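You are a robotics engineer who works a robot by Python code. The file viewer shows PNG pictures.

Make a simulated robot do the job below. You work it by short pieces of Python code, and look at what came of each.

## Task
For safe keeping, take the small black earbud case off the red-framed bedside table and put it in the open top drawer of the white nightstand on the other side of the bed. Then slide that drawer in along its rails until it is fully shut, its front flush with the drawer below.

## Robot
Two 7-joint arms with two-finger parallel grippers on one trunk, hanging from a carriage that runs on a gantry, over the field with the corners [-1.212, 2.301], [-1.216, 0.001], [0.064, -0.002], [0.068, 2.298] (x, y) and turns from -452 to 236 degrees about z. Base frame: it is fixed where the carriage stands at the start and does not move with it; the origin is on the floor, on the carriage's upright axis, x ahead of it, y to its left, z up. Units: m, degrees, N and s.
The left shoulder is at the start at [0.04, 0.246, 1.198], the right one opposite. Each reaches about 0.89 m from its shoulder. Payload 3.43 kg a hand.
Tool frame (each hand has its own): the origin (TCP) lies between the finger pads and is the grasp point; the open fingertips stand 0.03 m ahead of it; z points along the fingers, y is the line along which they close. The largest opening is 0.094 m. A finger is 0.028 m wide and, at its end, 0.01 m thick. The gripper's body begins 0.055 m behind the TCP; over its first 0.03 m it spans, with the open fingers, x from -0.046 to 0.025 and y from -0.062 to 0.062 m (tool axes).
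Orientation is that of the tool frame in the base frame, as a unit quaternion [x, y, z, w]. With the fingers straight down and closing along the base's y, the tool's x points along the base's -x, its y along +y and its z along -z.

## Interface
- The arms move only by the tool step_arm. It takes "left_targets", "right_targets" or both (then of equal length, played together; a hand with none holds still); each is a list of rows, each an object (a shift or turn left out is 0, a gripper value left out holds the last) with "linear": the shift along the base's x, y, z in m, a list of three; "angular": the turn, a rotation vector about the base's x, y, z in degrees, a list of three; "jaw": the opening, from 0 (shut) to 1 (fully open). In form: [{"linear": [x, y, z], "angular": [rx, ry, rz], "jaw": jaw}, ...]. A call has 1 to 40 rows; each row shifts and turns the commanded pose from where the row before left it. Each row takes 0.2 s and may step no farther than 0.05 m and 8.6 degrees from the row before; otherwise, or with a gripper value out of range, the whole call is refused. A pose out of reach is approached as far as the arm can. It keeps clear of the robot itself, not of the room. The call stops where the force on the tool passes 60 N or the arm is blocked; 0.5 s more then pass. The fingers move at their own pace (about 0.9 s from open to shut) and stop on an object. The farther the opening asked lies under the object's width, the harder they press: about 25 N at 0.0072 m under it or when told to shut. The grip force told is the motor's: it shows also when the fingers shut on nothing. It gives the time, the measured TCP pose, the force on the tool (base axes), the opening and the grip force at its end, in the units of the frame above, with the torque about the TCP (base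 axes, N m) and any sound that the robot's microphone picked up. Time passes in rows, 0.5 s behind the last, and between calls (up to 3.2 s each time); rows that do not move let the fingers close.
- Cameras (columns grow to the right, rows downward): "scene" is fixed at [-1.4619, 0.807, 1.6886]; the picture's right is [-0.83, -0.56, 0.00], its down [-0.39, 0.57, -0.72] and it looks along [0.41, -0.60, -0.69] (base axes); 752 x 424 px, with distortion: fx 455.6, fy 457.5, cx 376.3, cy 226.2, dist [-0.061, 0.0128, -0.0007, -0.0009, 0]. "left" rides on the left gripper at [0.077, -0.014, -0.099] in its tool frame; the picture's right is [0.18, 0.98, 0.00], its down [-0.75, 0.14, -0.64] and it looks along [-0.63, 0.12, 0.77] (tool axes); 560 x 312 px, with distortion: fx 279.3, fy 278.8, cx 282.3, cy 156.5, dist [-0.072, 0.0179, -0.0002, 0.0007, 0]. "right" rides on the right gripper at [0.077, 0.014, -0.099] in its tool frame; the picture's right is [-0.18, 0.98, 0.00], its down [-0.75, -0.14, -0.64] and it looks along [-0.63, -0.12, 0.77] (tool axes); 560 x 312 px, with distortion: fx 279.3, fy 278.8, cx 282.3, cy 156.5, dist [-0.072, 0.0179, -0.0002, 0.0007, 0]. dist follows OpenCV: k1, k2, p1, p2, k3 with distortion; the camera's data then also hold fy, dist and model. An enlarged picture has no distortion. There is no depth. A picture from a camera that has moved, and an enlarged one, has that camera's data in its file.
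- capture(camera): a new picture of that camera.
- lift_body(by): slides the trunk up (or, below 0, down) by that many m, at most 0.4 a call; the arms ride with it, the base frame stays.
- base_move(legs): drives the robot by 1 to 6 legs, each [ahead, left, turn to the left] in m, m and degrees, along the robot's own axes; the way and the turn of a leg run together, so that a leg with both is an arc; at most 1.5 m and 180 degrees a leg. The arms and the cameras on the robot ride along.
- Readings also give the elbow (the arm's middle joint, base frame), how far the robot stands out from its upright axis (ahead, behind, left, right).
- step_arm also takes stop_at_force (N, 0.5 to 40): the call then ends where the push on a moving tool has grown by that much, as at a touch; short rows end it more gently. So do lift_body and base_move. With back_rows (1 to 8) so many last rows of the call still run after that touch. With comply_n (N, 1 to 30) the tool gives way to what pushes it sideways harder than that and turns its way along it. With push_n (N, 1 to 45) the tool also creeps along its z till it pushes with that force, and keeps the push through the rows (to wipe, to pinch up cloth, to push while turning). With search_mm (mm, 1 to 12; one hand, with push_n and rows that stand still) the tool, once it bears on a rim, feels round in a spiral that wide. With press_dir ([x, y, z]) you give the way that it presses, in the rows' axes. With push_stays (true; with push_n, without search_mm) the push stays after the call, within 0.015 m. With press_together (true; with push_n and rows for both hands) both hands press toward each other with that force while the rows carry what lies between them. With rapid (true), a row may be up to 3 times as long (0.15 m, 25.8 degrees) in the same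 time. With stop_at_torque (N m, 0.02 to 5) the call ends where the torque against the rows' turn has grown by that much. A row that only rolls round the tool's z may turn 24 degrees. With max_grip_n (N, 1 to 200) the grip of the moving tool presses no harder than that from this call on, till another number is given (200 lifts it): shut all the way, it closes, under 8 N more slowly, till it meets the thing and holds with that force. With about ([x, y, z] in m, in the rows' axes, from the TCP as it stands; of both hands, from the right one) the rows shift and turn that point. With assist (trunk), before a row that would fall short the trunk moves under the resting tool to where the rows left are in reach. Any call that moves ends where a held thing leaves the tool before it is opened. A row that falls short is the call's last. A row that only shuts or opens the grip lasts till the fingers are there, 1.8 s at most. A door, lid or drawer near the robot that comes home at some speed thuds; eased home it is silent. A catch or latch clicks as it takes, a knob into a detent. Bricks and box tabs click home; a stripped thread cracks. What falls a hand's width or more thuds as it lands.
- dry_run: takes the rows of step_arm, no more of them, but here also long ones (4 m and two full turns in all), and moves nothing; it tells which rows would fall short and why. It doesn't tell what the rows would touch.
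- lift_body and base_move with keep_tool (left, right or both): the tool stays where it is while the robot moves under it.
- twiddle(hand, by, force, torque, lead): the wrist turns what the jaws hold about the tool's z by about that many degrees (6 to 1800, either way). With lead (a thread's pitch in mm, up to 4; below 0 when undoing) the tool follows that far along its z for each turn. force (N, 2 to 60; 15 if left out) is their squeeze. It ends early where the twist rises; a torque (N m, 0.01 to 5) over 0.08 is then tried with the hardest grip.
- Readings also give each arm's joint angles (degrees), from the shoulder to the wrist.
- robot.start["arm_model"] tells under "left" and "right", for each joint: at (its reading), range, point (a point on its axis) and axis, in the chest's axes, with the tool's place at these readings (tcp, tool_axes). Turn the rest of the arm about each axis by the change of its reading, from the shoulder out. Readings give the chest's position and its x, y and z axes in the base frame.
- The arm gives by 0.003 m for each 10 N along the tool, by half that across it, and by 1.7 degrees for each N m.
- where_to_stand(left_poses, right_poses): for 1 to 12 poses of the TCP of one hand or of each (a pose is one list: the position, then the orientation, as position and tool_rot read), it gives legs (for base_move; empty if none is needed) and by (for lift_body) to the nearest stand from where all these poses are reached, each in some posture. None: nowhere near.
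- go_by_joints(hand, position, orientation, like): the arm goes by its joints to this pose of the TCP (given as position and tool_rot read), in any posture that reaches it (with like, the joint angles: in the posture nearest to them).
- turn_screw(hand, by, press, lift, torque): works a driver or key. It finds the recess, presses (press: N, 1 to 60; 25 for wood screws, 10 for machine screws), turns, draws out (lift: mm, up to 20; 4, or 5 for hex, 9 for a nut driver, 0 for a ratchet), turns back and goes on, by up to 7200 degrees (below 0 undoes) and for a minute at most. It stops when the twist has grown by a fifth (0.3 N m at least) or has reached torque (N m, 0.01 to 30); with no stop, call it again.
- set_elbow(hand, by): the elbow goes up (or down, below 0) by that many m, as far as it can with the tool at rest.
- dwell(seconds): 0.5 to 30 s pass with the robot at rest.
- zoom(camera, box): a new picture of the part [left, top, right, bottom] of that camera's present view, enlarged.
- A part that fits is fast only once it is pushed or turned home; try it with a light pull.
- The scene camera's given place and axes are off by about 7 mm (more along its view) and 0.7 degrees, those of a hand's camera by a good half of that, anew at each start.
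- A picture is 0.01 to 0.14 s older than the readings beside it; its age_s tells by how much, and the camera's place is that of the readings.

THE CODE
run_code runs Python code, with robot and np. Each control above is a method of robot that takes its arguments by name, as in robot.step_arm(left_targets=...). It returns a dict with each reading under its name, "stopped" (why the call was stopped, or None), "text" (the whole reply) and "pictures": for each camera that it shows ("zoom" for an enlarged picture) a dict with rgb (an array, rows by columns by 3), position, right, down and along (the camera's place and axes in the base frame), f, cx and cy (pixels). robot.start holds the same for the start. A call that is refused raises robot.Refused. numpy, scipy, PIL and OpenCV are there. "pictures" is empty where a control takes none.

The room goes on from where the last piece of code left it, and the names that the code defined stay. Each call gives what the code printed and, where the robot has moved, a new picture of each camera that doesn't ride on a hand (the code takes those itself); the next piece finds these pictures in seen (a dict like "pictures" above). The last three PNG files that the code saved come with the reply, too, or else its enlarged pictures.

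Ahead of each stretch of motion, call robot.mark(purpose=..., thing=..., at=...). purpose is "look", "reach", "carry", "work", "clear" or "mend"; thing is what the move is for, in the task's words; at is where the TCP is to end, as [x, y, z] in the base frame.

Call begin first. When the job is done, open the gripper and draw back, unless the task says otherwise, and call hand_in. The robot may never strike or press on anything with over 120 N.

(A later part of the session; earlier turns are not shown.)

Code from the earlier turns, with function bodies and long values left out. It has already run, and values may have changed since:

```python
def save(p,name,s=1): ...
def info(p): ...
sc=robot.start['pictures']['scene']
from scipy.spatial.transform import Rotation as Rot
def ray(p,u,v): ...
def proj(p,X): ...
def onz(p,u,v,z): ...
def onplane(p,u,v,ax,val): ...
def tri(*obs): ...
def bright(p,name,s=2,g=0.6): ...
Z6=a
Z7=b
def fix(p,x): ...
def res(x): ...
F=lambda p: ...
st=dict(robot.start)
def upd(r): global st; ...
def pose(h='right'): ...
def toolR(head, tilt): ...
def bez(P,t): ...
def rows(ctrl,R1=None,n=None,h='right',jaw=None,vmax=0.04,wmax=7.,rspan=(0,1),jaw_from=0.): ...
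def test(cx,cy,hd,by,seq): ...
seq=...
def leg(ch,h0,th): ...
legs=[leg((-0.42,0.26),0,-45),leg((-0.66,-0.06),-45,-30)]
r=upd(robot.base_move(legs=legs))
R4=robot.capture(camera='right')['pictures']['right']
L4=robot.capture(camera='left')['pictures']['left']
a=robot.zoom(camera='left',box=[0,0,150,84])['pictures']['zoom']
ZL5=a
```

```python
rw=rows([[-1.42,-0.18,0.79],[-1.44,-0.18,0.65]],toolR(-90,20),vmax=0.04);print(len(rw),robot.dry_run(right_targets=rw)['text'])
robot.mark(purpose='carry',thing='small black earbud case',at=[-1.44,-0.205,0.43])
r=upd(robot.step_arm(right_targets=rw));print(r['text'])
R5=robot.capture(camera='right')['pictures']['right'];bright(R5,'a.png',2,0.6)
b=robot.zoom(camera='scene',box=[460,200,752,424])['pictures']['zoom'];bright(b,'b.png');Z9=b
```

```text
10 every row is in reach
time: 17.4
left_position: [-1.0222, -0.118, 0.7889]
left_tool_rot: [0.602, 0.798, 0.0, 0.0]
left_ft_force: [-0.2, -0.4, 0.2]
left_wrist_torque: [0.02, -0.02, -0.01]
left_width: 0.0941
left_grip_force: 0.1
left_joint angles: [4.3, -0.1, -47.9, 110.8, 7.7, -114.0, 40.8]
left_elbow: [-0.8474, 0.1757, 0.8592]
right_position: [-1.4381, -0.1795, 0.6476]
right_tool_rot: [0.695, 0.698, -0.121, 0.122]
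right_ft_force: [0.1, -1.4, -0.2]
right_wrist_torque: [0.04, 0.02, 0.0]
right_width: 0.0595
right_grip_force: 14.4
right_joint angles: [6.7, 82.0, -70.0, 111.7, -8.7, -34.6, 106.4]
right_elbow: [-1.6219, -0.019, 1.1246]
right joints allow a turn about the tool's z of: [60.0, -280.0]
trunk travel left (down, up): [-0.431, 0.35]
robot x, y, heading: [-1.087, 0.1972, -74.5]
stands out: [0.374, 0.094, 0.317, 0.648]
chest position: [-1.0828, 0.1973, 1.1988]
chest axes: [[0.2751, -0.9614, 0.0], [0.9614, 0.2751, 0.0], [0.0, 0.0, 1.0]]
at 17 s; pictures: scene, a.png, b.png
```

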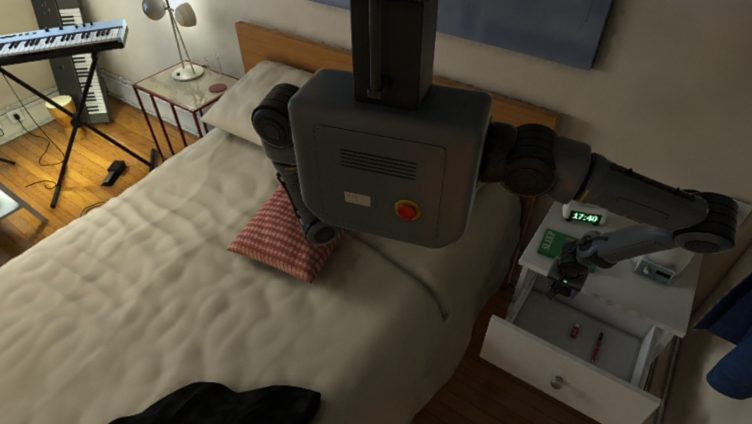

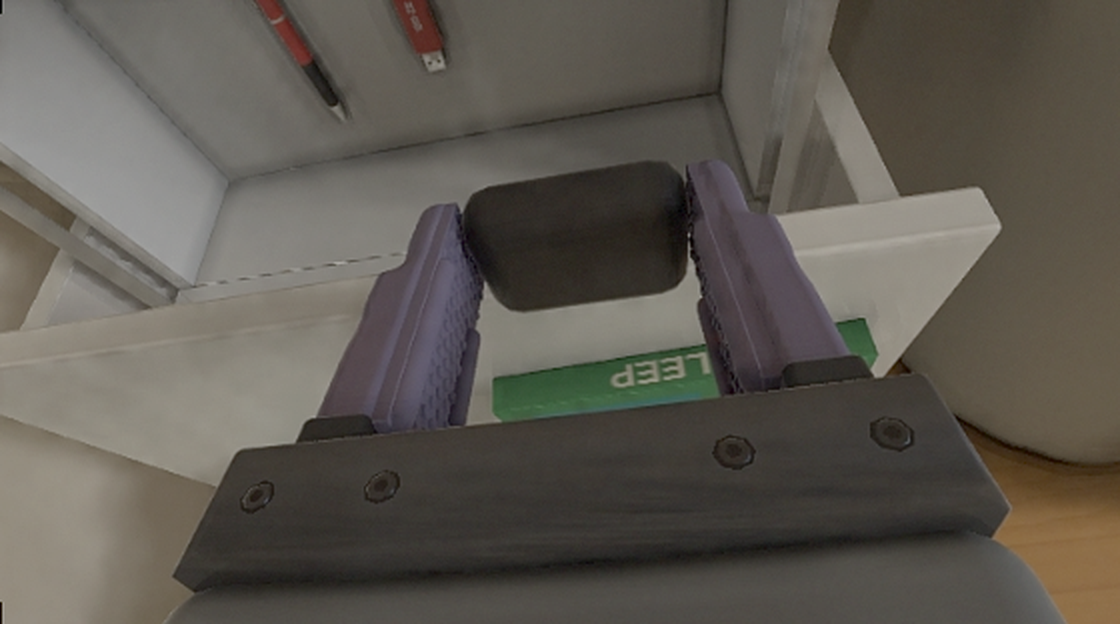

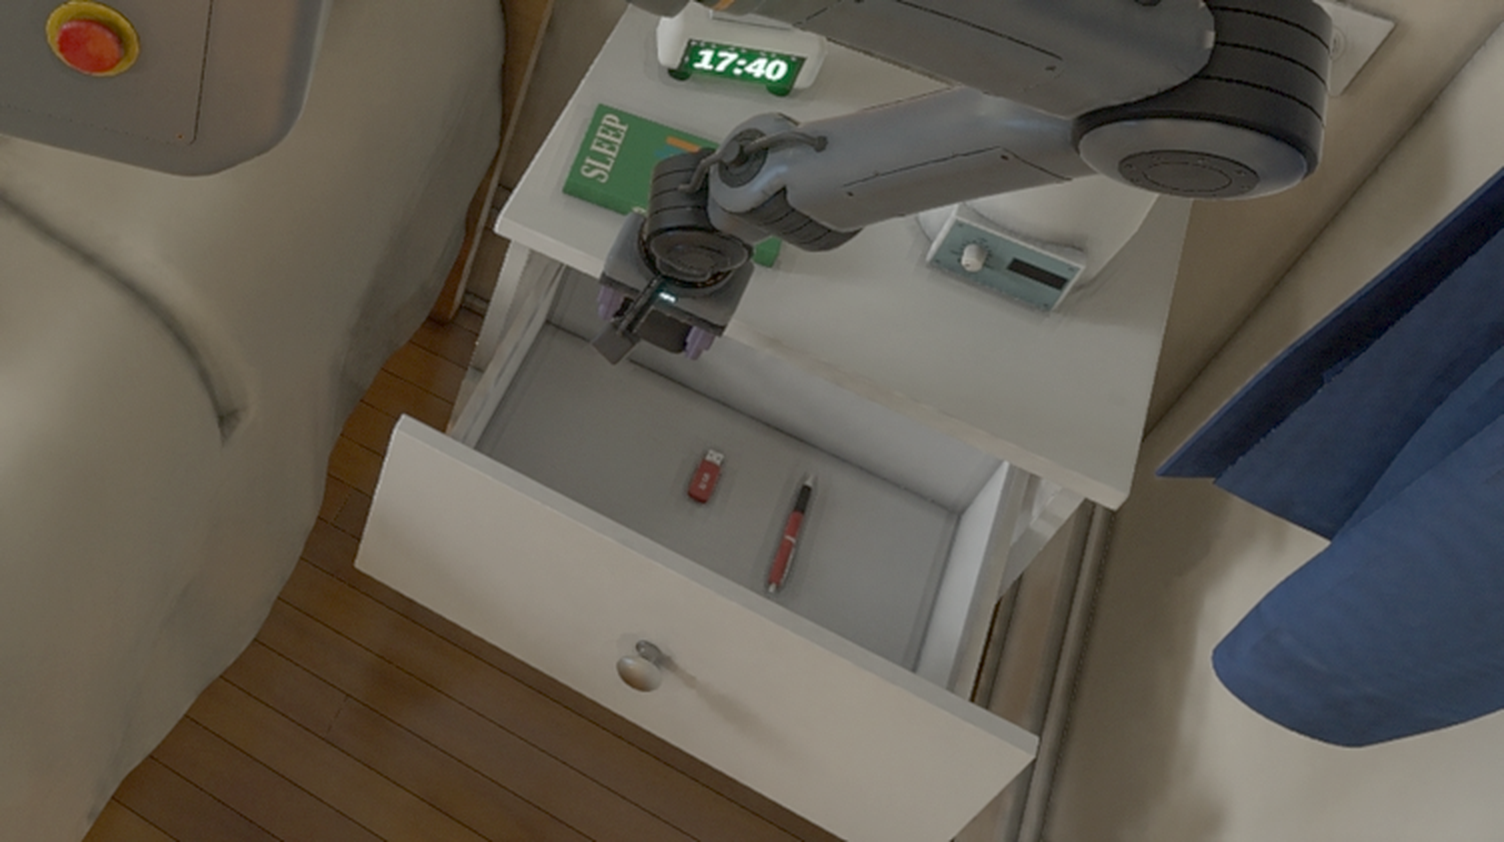

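```python
for n,a,b in[('bl',(720,94),(Z6,332,140)),('br',(229,182),(Z6,887,400)),('usb',(435,70),(Z6,558,315)),('pen',(346,123),(Z6,685,345)),('topcorner',(1000,227),(Z7,225,462)),('topcorner low',(977,188),(Z7,221,482)),('book',(866,319),(Z7,316,428))]:
    print(n,tri((R5,a[0]/2,a[1]/2),(F(b[0]),b[1]/2,b[2]/2)))
print('corner L/R',tri((R5,977/2,188/2),(L4,23/2,58/2)))
print('cam',R5['position'],proj(F(Z9),R5['position'])*2, 'tips',proj(F(Z9),[pose()[0]+pose()[1].apply([0,s*0.035,0.03]) for s in(-1,1)])*2)
for z in(0.555,0.565,0.575): print(z,[onz(F(Z9),u/2,v/2,z).round(3) for u,v in[(403,415),(397,428),(1037,737),(1033,757)]])
```

```text
bl (array([-1.3557, -0.2917,  0.4547]), [0.0003, 0.0003])
br (array([-1.7376, -0.3613,  0.3712]), [0.0017, 0.0017])
usb (array([-1.5325, -0.2998,  0.3744]), [0.0031, 0.0031])
pen (array([-1.6133, -0.3286,  0.3714]), [0.0018, 0.0018])
topcorner (array([-1.289 , -0.2487,  0.6003]), [0.0015, 0.0015])
topcorner low (array([-1.2907, -0.2469,  0.5835]), [0.0019, 0.0019])
book (array([-1.3243, -0.3033,  0.6039]), [0.0038, 0.0038])
corner L/R (array([-1.2868, -0.2493,  0.5789]), [0.0005, 0.0005])
cam [-1.4233 -0.0734  0.7134] [[613.61372131 337.86436525]] tips [[691.35620821 342.03786081]
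 [606.55057104 303.90727823]]
0.555 [array([-1.3  , -0.04 ,  0.555]), array([-1.302, -0.026,  0.555]), array([-1.782, -0.04 ,  0.555]), array([-1.783, -0.023,  0.555])]
0.565 [array([-1.302, -0.033,  0.565]), array([-1.303, -0.018,  0.565]), array([-1.779, -0.033,  0.565]), array([-1.78 , -0.016,  0.565])]
0.575 [array([-1.303, -0.025,  0.575]), array([-1.304, -0.011,  0.575]), array([-1.777, -0.025,  0.575]), array([-1.777, -0.008,  0.575])]
at 17 s; pictures: none, as the robot has not moved
```

```python
rw=rows([[-1.44,-0.19,0.56],[-1.44,-0.195,0.49]],toolR(-90,20),vmax=0.03);print(len(rw))
r=upd(robot.step_arm(right_targets=rw));print(r['stopped'],r['right_position'],r['right_ft_force'],r['right_elbow'],r['right_width'])
R6=robot.capture(camera='right')['pictures']['right'];bright(R6,'a.png',2,0.6)
b=robot.zoom(camera='scene',box=[460,200,752,424])['pictures']['zoom'];bright(b,'b.png')
```

```text
7
None [-1.4413, -0.1955, 0.4902] [-0.6, 0.3, -0.6] [-1.5586, -0.0197, 0.9966] 0.0595
at 19 s; pictures: scene, a.png, b.png
```

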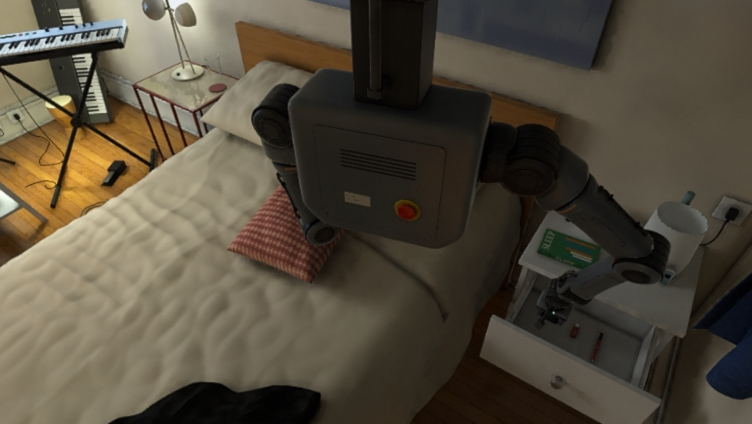

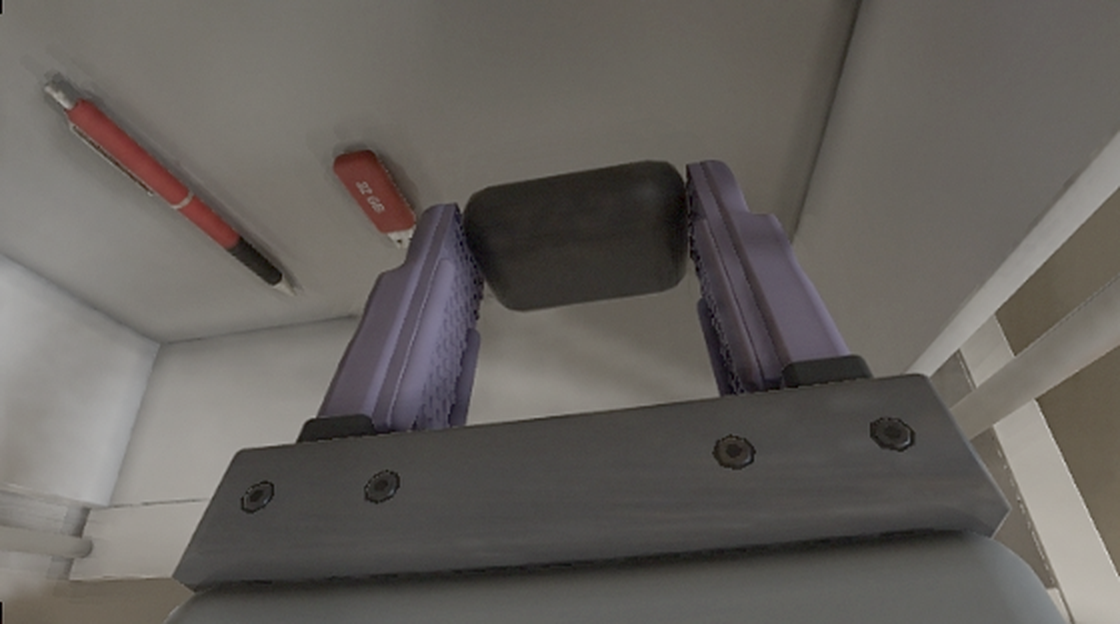

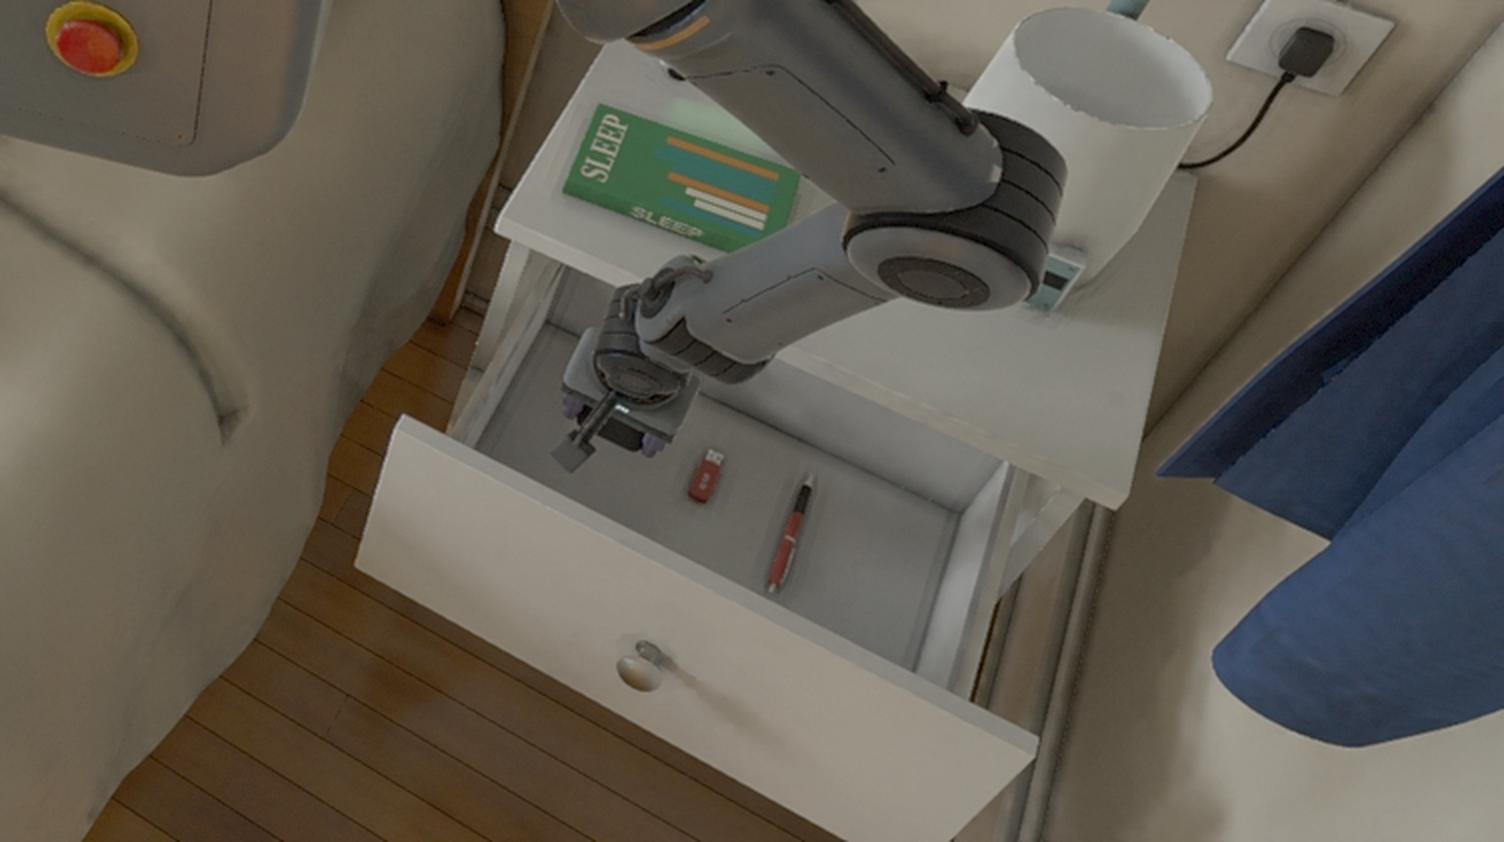

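```python
a=tri((R5,229/2,182/2),(R6,161/2,344/2));b=tri((R5,346/2,123/2),(R6,297/2,295/2));print(a,b)
zf=float(a[0][2]);print('floor',zf)
assert 0.35<zf<0.41
zt_=zf+0.0356
p,_=pose()
rw=rows([[-1.44,-0.198,zt_+0.015]],toolR(-90,20),vmax=0.025)
r=upd(robot.step_arm(right_targets=rw));print(r['stopped'],r['right_position'],r['right_ft_force'])
if r['stopped'] is None and np.linalg.norm(r['right_ft_force'])<4:
    r=upd(robot.step_arm(right_targets=[{'linear':[0,0,-0.003]}]*10,stop_at_force=3));print(r['text'])
R7=robot.capture(camera='right')['pictures']['right'];bright(R7,'a.png',2,0.6)
```

```text
(array([-1.7212, -0.3448,  0.3881]), [0.0002, 0.0002]) (array([-1.6004, -0.3094,  0.3938]), [0.0006, 0.0006])
floor 0.3881
None [-1.4399, -0.1976, 0.4392] [-0.2, -0.1, -0.2]
time: 21.7
left_position: [-1.0223, -0.118, 0.7888]
left_tool_rot: [0.602, 0.798, 0.0, 0.0]
left_ft_force: [0.7, -0.3, 0.7]
left_wrist_torque: [0.0, 0.0, -0.02]
left_width: 0.0941
left_grip_force: 0.1
left_joint angles: [4.3, -0.1, -47.9, 110.8, 7.7, -114.0, 40.8]
left_elbow: [-0.8474, 0.1757, 0.8592]
right_position: [-1.4393, -0.1976, 0.4287]
right_tool_rot: [0.697, 0.695, -0.124, 0.121]
right_ft_force: [0.6, 0.3, 0.9]
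right_wrist_torque: [-0.06, -0.06, 0.03]
right_width: 0.0595
right_grip_force: 14.3
right_joint angles: [8.8, 45.8, -74.0, 57.5, -0.3, -16.2, 94.0]
right_elbow: [-1.5091, -0.0147, 0.9445]
right joints allow a turn about the tool's z of: [310.0, -310.0]
trunk travel left (down, up): [-0.43, 0.351]
robot x, y, heading: [-1.087, 0.1972, -74.5]
stands out: [0.374, 0.094, 0.317, 0.542]
chest position: [-1.0829, 0.1973, 1.1984]
chest axes: [[0.2751, -0.9614, 0.0], [0.9614, 0.2751, 0.0], [0.0, 0.0, 1.0]]
stopped in row 6 (right hand): the force on the tool changed by as much as was asked; the commanded pose now lies on the row's line, as far along as the tool got
at 22 s; pictures: scene, a.png
```

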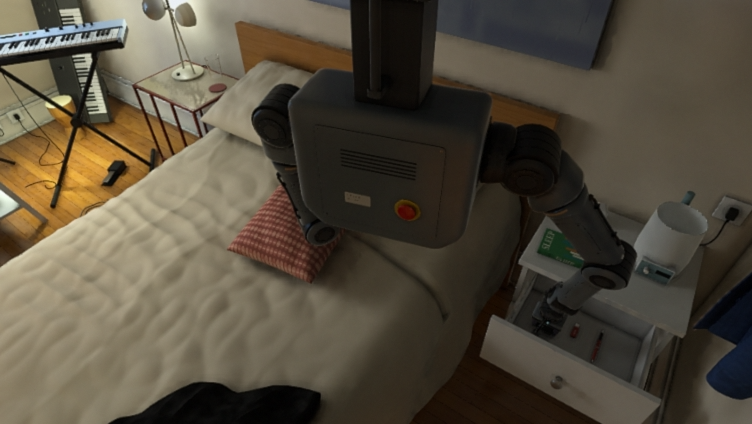

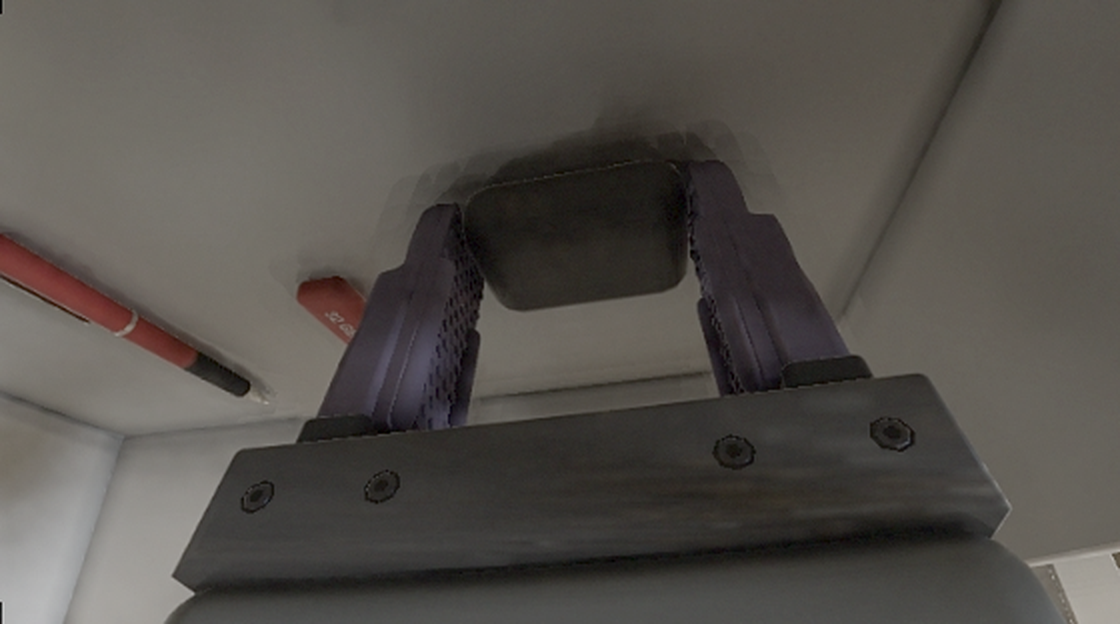

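```python
robot.mark(purpose='clear',thing='small black earbud case',at=[-1.435,-0.165,0.63])
rw=[{'jaw':0.86}]+rows([[-1.44,-0.195,0.56],[-1.435,-0.185,0.61],[-1.435,-0.165,0.635]],toolR(-90,20),vmax=0.04)
r=upd(robot.step_arm(right_targets=rw));print(r['stopped'],r['right_position'],r['right_ft_force'],r['right_elbow'],r['right_width'])
b=robot.zoom(camera='scene',box=[460,200,752,424])['pictures']['zoom'];bright(b,'b.png');Z10=b
R8=robot.capture(camera='right')['pictures']['right'];bright(R8,'a.png',2,0.6)
```

```text
None [-1.4344, -0.1656, 0.6364] [-0.5, 0.2, 0.1] [-1.6183, -0.0154, 1.113] 0.0812
at 24 s; pictures: scene, b.png, a.png
```

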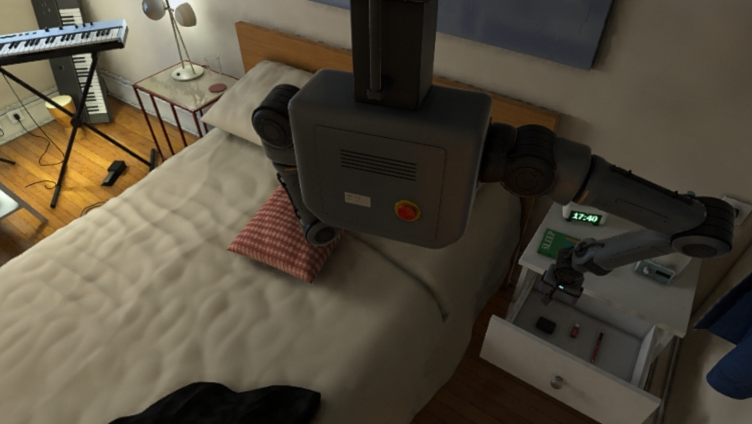

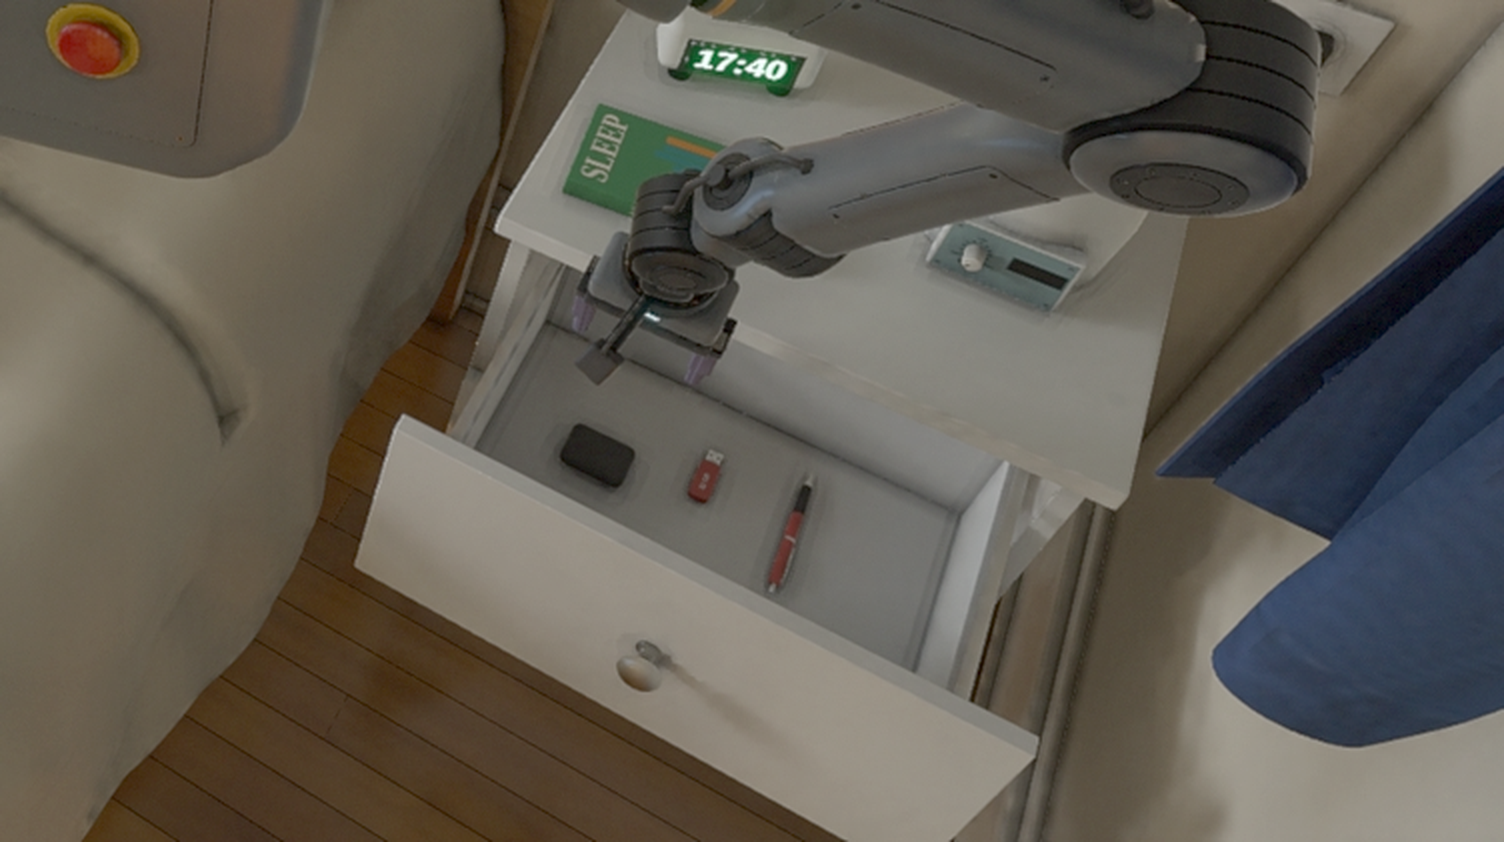

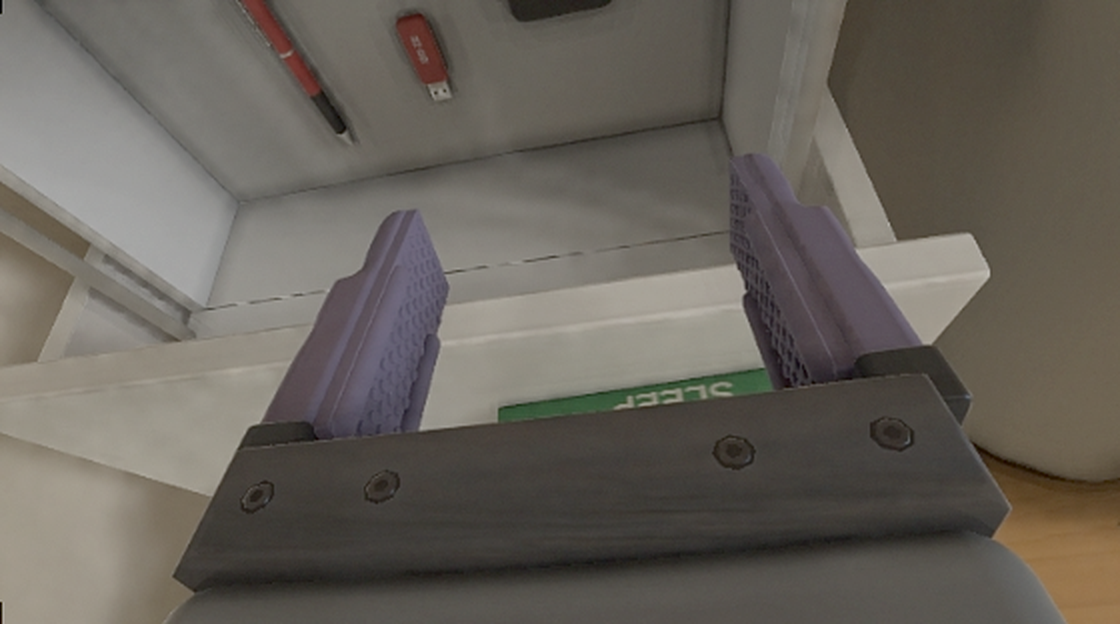

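```python
pts=[[x,y,z] for x in(-0.014,0.014) for y in(-0.05,0,0.05) for z in(0.03,0,-0.03)]+[[x,y,-0.055] for x in(-0.046,0.025) for y in(-0.062,0.062)]+[[0.077+a,0.014,-0.099+b] for a in(-0.02,0.022) for b in(-0.02,0.022)]
pts=np.array(pts)
def boxd(P,lo,hi): return np.linalg.norm(np.maximum(np.maximum(np.array(lo)-P,P-np.array(hi)),0),axis=1).min()
def sim(rw):
    p,Rt=pose();S=np.array(st['chest position'])+Rot.from_euler('z',-74,degrees=True).apply([0.04,-0.246,0])
    for r_ in rw:
        p=p+r_['linear'];Rt=Rot.from_rotvec(r_['angular'],degrees=True)*Rt
        P=p+Rt.apply(pts);W=p+Rt.apply([0,0,-0.19]);d=np.linalg.norm(W-S);u=(W-S)/d
        L1,L2=0.34,0.365;a=(L1**2-L2**2+d*d)/(2*d);rho=np.sqrt(max(L1**2-a*a,0))
        print(p.round(3),'panel %.3f knob %.3f'%(boxd(P,[-1.78,-0.03,0.35],[-1.3,-0.008,0.577]),boxd(P,[-1.56,-0.01,0.44],[-1.52,0.025,0.485])),'d %.2f elbow xmin %.3f'%(d,S[0]+a*u[0]-rho*np.sqrt(1-u[0]**2)))
start=[-1.54,0.05,0.535]
rw=rows([[-1.42,-0.03,0.645],[-1.42,0.11,0.665],start],toolR(-90,60),vmax=0.04,jaw=0.0,rspan=(0,0.8))
sim(rw);print(robot.dry_run(right_targets=rw+[{'linear':[0,-0.1,0]}]*3)['text'])
```

```text
[-1.433 -0.151  0.637] panel 0.094 knob 0.187 d 0.44 elbow xmin -1.629
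[-1.431 -0.128  0.639] panel 0.089 knob 0.174 d 0.43 elbow xmin -1.631
[-1.429 -0.1    0.641] panel 0.078 knob 0.159 d 0.42 elbow xmin -1.633
[-1.428 -0.066  0.642] panel 0.053 knob 0.145 d 0.42 elbow xmin -1.633
[-1.429 -0.029  0.643] panel 0.034 knob 0.135 d 0.42 elbow xmin -1.632
[-1.435  0.009  0.639] panel 0.031 knob 0.128 d 0.44 elbow xmin -1.628
[-1.449  0.043  0.627] panel 0.042 knob 0.114 d 0.48 elbow xmin -1.620
[-1.472  0.061  0.606] panel 0.043 knob 0.094 d 0.53 elbow xmin -1.608
[-1.496  0.064  0.582] panel 0.039 knob 0.073 d 0.57 elbow xmin -1.593
[-1.515  0.06   0.561] panel 0.035 knob 0.052 d 0.59 elbow xmin -1.585
[-1.53   0.054  0.545] panel 0.029 knob 0.035 d 0.61 elbow xmin -1.577
[-1.54   0.05   0.535] panel 0.025 knob 0.024 d 0.62 elbow xmin -1.571
every row is in reach
at 24 s; pictures: scene
```

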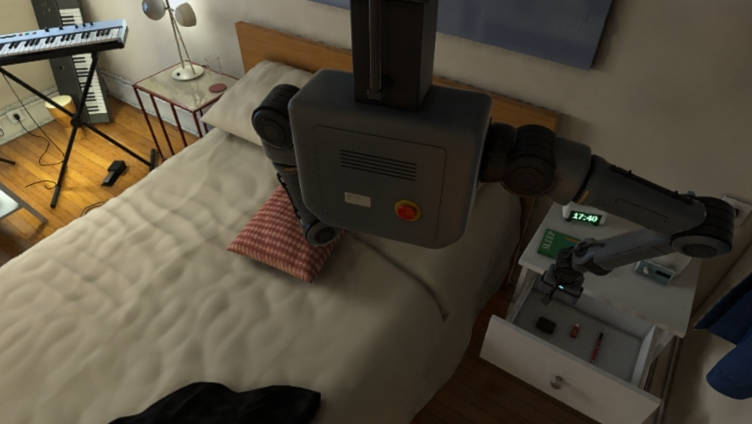

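```python
rw=rows([[-1.39,-0.04,0.645],[-1.39,0.115,0.67],start],toolR(-90,60),vmax=0.04,jaw=0.0,rspan=(0,0.8))
sim(rw);d=robot.dry_run(right_targets=rw+[{'linear':[0,-0.1,0]}]*3)['text'];print(d);assert d=='every row is in reach'
robot.mark(purpose='reach',thing='open top drawer of the white nightstand',at=start)
r=upd(robot.step_arm(right_targets=rw));print(r['text'])
b=robot.zoom(camera='scene',box=[460,200,752,424])['pictures']['zoom'];bright(b,'b.png')
R9=robot.capture(camera='right')['pictures']['right'];bright(R9,'a.png',2,0.8)
```

```text
[-1.43  -0.152  0.637] panel 0.095 knob 0.189 d 0.44 elbow xmin -1.628
[-1.424 -0.132  0.639] panel 0.090 knob 0.178 d 0.43 elbow xmin -1.630
[-1.417 -0.106  0.641] panel 0.083 knob 0.166 d 0.42 elbow xmin -1.631
[-1.412 -0.074  0.643] panel 0.059 knob 0.154 d 0.41 elbow xmin -1.631
[-1.409 -0.039  0.644] panel 0.038 knob 0.145 d 0.41 elbow xmin -1.629
[-1.411 -0.002  0.642] panel 0.033 knob 0.139 d 0.43 elbow xmin -1.626
[-1.422  0.033  0.634] panel 0.038 knob 0.128 d 0.46 elbow xmin -1.620
[-1.444  0.057  0.617] panel 0.046 knob 0.107 d 0.50 elbow xmin -1.611
[-1.47   0.065  0.596] panel 0.043 knob 0.086 d 0.54 elbow xmin -1.600
[-1.494  0.064  0.575] panel 0.039 knob 0.066 d 0.57 elbow xmin -1.589
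[-1.515  0.059  0.558] panel 0.034 knob 0.048 d 0.60 elbow xmin -1.582
[-1.53   0.054  0.544] panel 0.029 knob 0.033 d 0.61 elbow xmin -1.576
[-1.54   0.05   0.535] panel 0.025 knob 0.024 d 0.62 elbow xmin -1.571
every row is in reach
time: 27.4
left_position: [-1.0225, -0.118, 0.7889]
left_tool_rot: [0.602, 0.798, 0.0, 0.0]
left_ft_force: [0.3, -0.3, 0.7]
left_wrist_torque: [0.01, -0.01, 0.01]
left_width: 0.0941
left_grip_force: 0.0
left_joint angles: [4.3, -0.1, -47.9, 110.8, 7.7, -113.9, 40.8]
left_elbow: [-0.8433, 0.1756, 0.8626]
right_position: [-1.5408, 0.0516, 0.5327]
right_tool_rot: [0.609, 0.615, -0.35, 0.357]
right_ft_force: [0.2, -0.6, -0.6]
right_wrist_torque: [0.03, 0.01, 0.0]
right_width: 0.0001
right_grip_force: 13.2
right_joint angles: [-37.4, 30.0, -48.8, 43.3, 70.4, 18.3, 82.0]
right_elbow: [-1.4994, 0.2114, 0.9423]
right joints allow a turn about the tool's z of: [220.0, -270.0]
trunk travel left (down, up): [-0.43, 0.351]
robot x, y, heading: [-1.087, 0.1972, -74.5]
stands out: [0.374, 0.265, 0.316, 0.518]
chest position: [-1.0834, 0.1962, 1.1979]
chest axes: [[0.2751, -0.9614, 0.0], [0.9614, 0.2751, -0.0001], [0.0002, 0.0, 1.0]]
at 27 s; pictures: scene, b.png, a.png
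```

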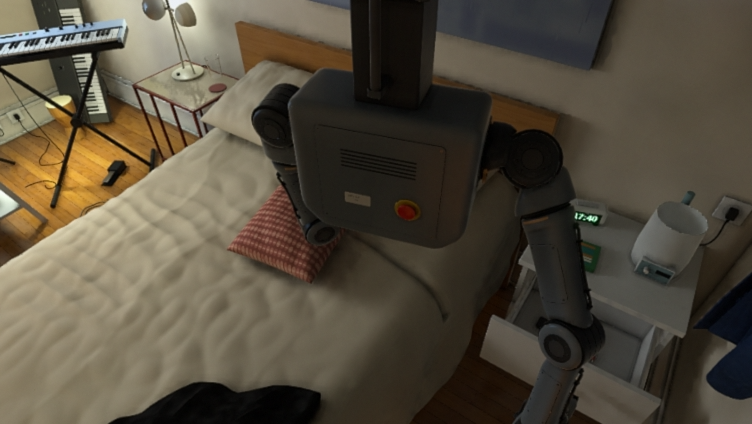

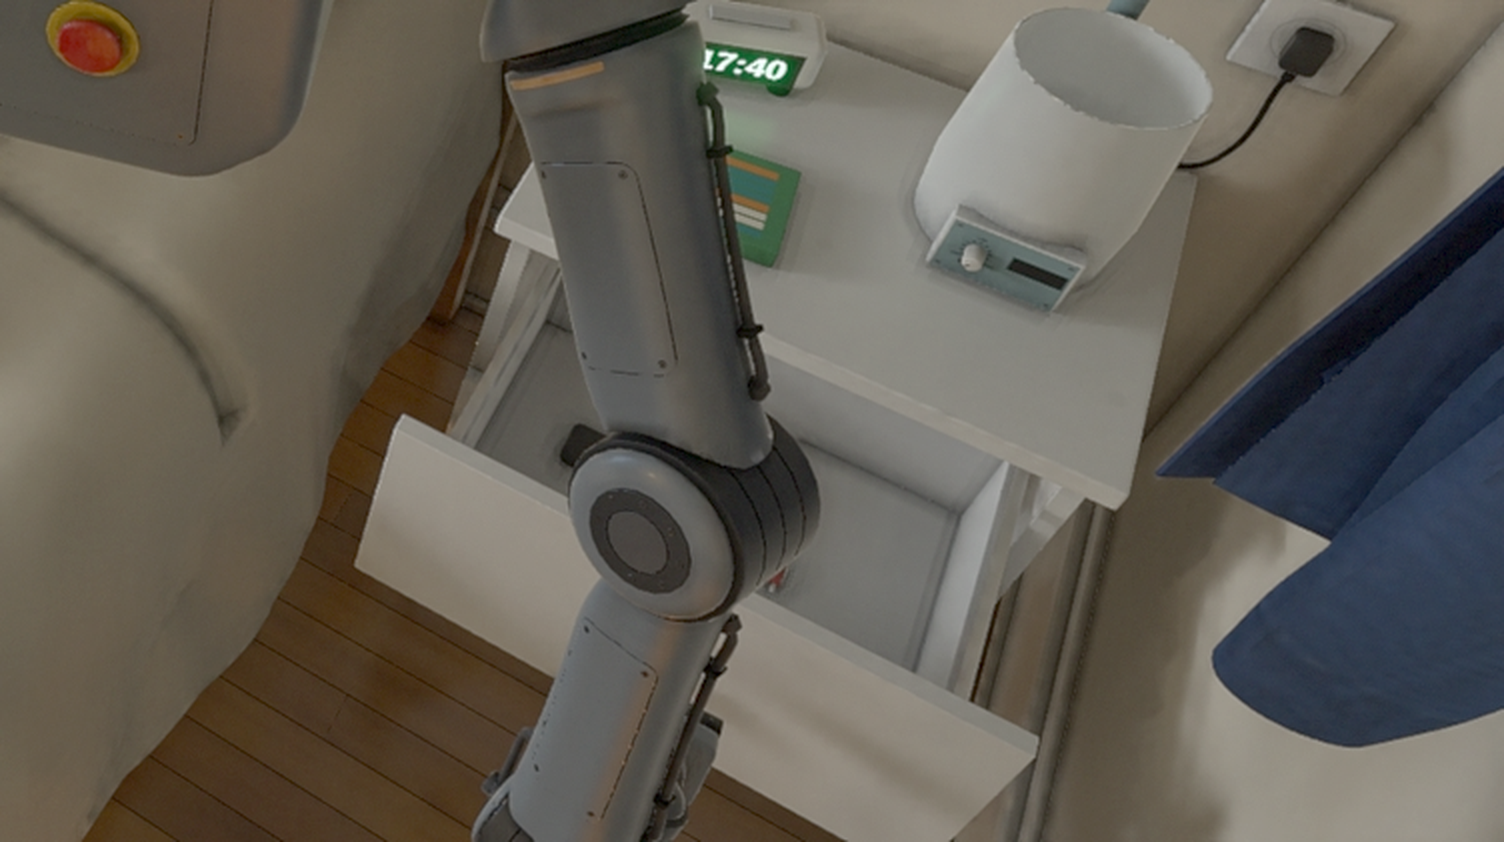

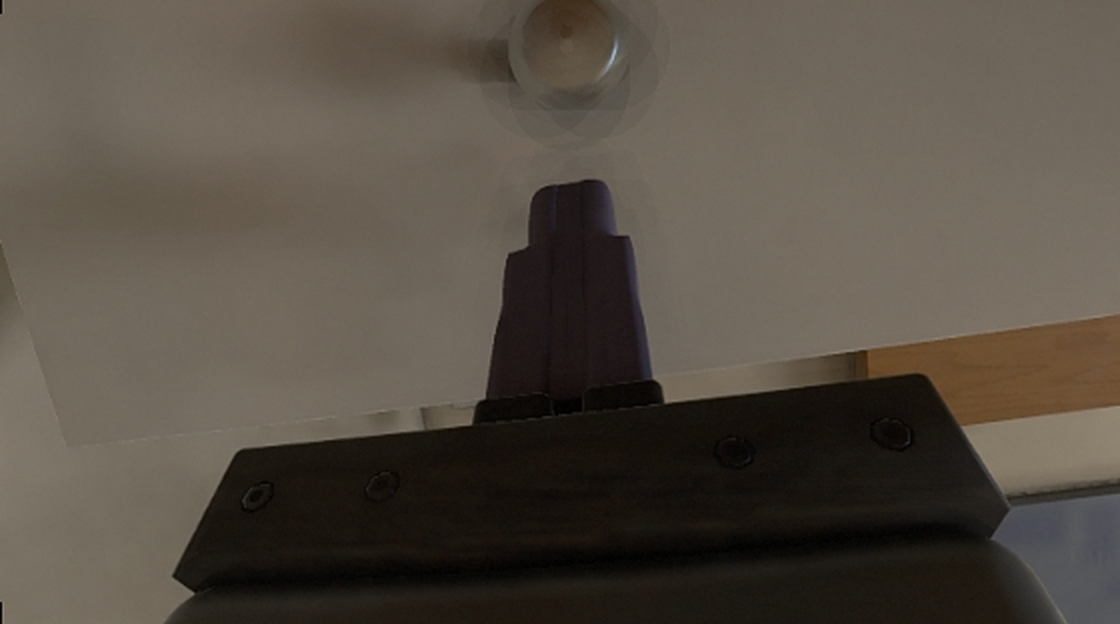

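```python
c=tri((R9,67/2,446/2),(F(Z9),1033/2,757/2));print('panel corner',c,'knob',tri((R9,565/2,42/2),(F(Z9),638/2,673/2)))
print('lower drawer corner',tri((R8,830/2,92/2),(ZL5,745/2,62/2)))
robot.mark(purpose='work',thing='open top drawer of the white nightstand',at=[-1.54,-0.228,0.533])
steps=[0.012,0.012,0.008,0.006,0.007,0.010,0.013,0.016,0.018,0.018,0.018,0.018,0.018,0.017,0.015,0.012,0.010,0.007,0.005]
print(sum(steps))
r=upd(robot.step_arm(right_targets=[{'linear':[0,-s_,0]} for s_ in steps]));print(r['text'])
b=robot.zoom(camera='scene',box=[460,200,752,424])['pictures']['zoom'];bright(b,'b.png');Z11=b
R10=robot.capture(camera='right')['pictures']['right'];bright(R10,'a.png',2,0.8)
a=robot.zoom(camera='left',box=[0,0,150,84])['pictures']['zoom'];bright(a,'c.png',2)
```

```text
panel corner (array([-1.7751, -0.0167,  0.5706]), [0.0056, 0.0056]) knob (array([-1.5364,  0.015 ,  0.4671]), [0.0036, 0.0036])
lower drawer corner (array([-1.2806, -0.271 ,  0.4302]), [0.0255, 0.0255])
0.24
time: 31.7
left_position: [-1.0222, -0.1176, 0.7877]
left_tool_rot: [0.602, 0.798, 0.0, 0.0]
left_ft_force: [-0.1, 0.7, 0.0]
left_wrist_torque: [-0.01, 0.0, -0.01]
left_width: 0.0941
left_grip_force: 0.0
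left_joint angles: [4.4, -0.1, -47.9, 110.9, 7.7, -114.1, 40.8]
left_elbow: [-0.8431, 0.1731, 0.8611]
right_position: [-1.5397, -0.1869, 0.534]
right_tool_rot: [0.611, 0.615, -0.35, 0.355]
right_ft_force: [0.0, 3.6, -1.7]
right_wrist_torque: [0.02, 0.02, 0.04]
right_width: 0.0001
right_grip_force: 13.0
right_joint angles: [-20.5, 45.0, -48.2, 57.3, 47.7, 5.1, 76.2]
right_elbow: [-1.542, 0.0962, 0.9506]
right joints allow a turn about the tool's z of: [250.0, -290.0]
trunk travel left (down, up): [-0.43, 0.351]
robot x, y, heading: [-1.087, 0.1972, -74.5]
stands out: [0.373, 0.105, 0.317, 0.583]
chest position: [-1.0825, 0.1965, 1.1969]
chest axes: [[0.2751, -0.9614, -0.0006], [0.9614, 0.2751, 0.0003], [-0.0001, -0.0006, 1.0]]
at 32 s; pictures: scene, b.png, a.png, c.png
```

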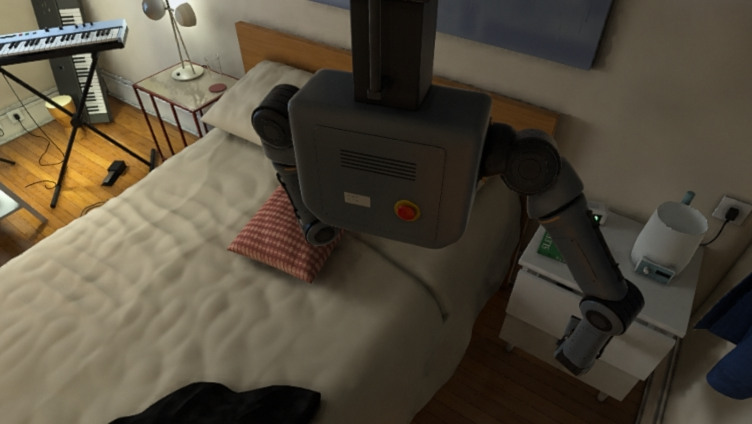

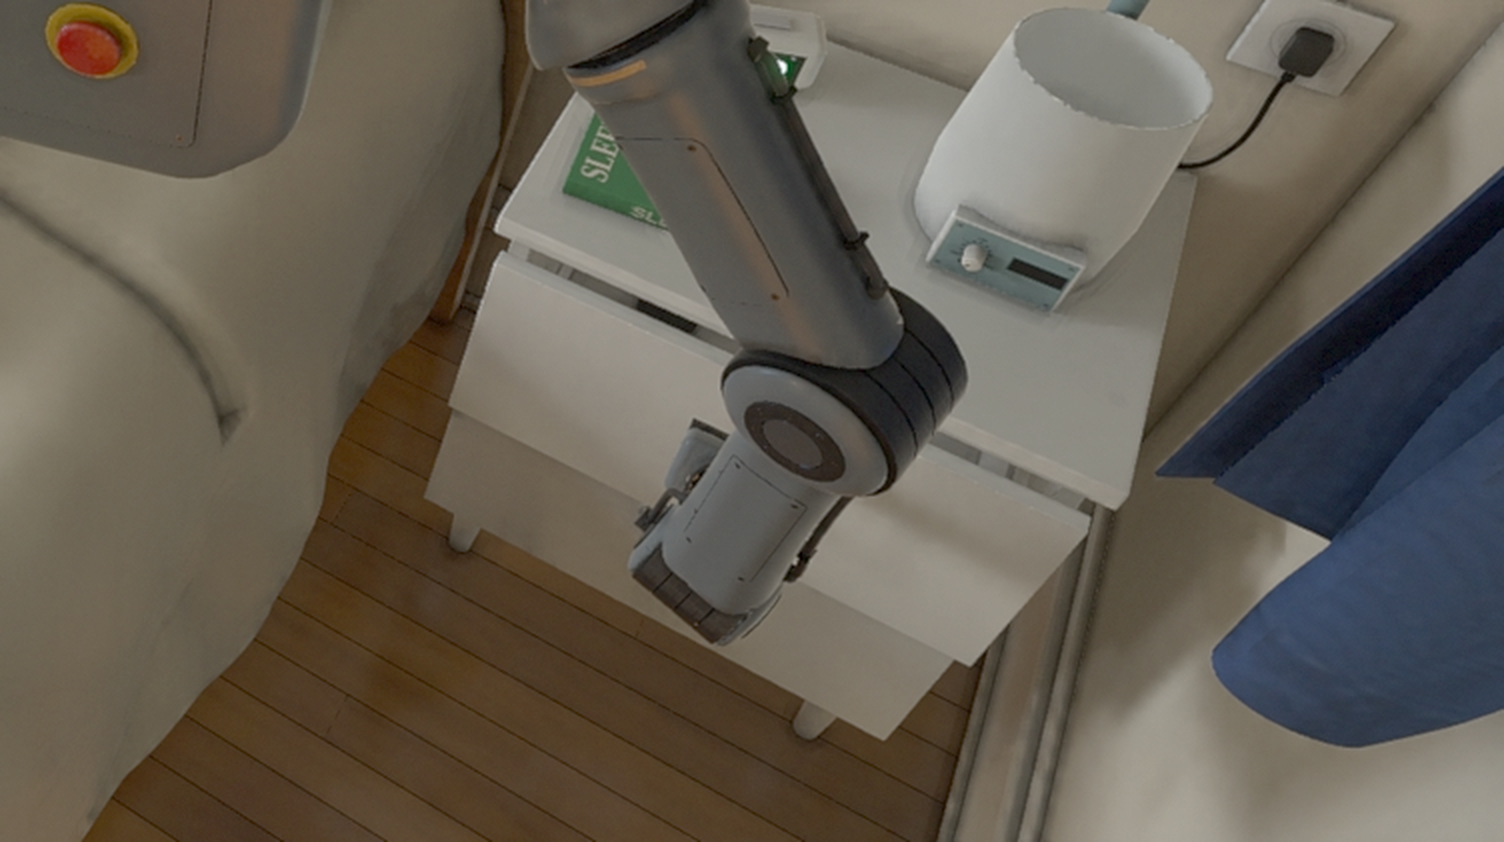

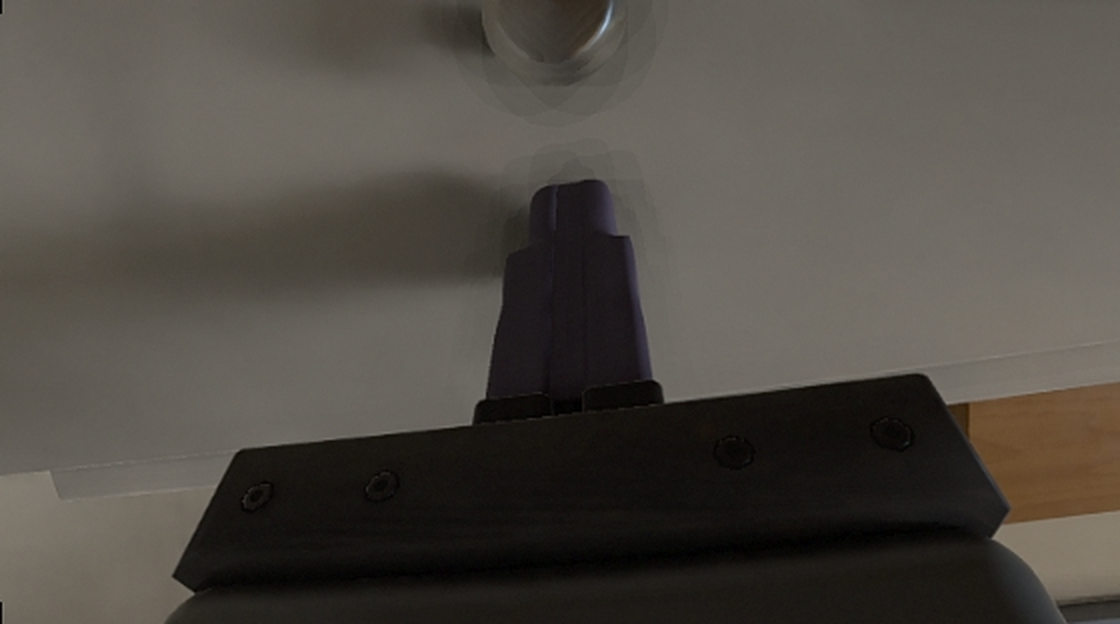

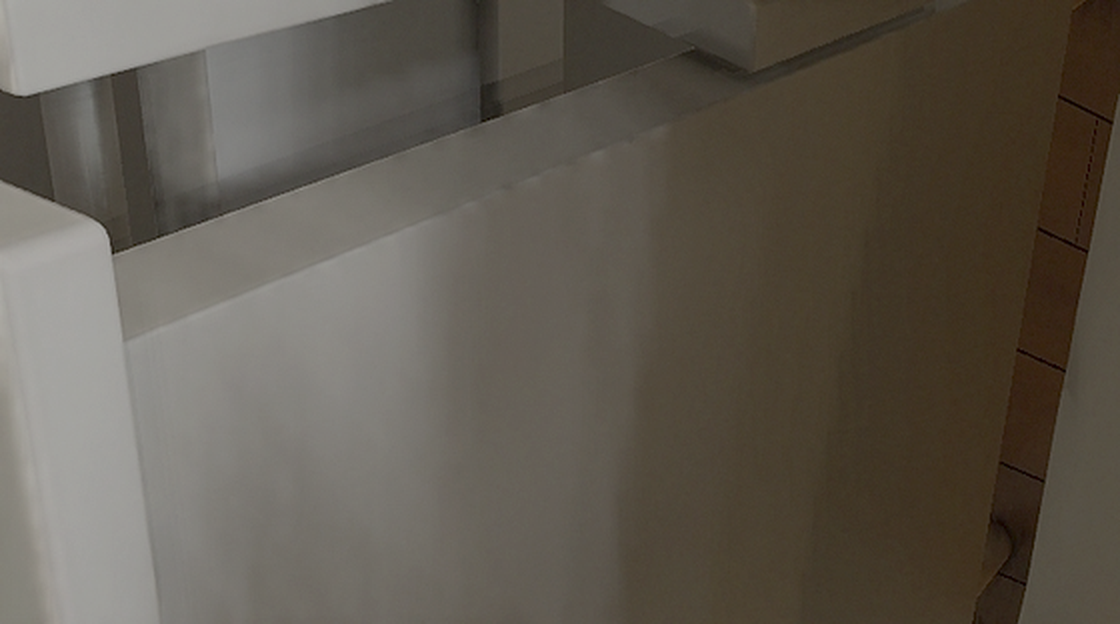

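```python
r=upd(robot.step_arm(right_targets=[{'linear':[0,-0.004,0]}]*8+[{'linear':[0,-0.003,0]}]*11,stop_at_force=10));print(r['text'])
b=robot.zoom(camera='scene',box=[460,200,752,424])['pictures']['zoom'];bright(b,'b.png');Z12=b
a=robot.zoom(camera='left',box=[0,0,150,84])['pictures']['zoom'];bright(a,'c.png',2)
```

```text
time: 34.9
left_position: [-1.0225, -0.1175, 0.7876]
left_tool_rot: [0.602, 0.798, 0.0, 0.0]
left_ft_force: [-1.0, -0.4, 0.0]
left_wrist_torque: [-0.01, 0.02, 0.03]
left_width: 0.0941
left_grip_force: 0.0
left_joint angles: [4.4, -0.1, -47.9, 110.9, 7.7, -114.1, 40.8]
left_elbow: [-0.8431, 0.1731, 0.8611]
right_position: [-1.5399, -0.2283, 0.5328]
right_tool_rot: [0.611, 0.615, -0.35, 0.356]
right_ft_force: [-1.2, 4.4, -0.6]
right_wrist_torque: [0.02, 0.01, -0.02]
right_width: 0.0001
right_grip_force: 13.4
right_joint angles: [-16.0, 44.8, -47.1, 55.0, 43.0, 5.5, 75.8]
right_elbow: [-1.5395, 0.0783, 0.9455]
right joints allow a turn about the tool's z of: [250.0, -290.0]
trunk travel left (down, up): [-0.43, 0.351]
robot x, y, heading: [-1.087, 0.1972, -74.5]
stands out: [0.373, 0.094, 0.317, 0.594]
chest position: [-1.0826, 0.1966, 1.1969]
chest axes: [[0.2751, -0.9614, -0.0007], [0.9614, 0.2751, 0.0001], [0.0001, -0.0007, 1.0]]
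heard: click
stopped in row 14 (right hand): the force on the tool changed by as much as was asked; the commanded pose now lies on the row's line, as far along as the tool got
at 35 s; pictures: scene, b.png, c.png
```

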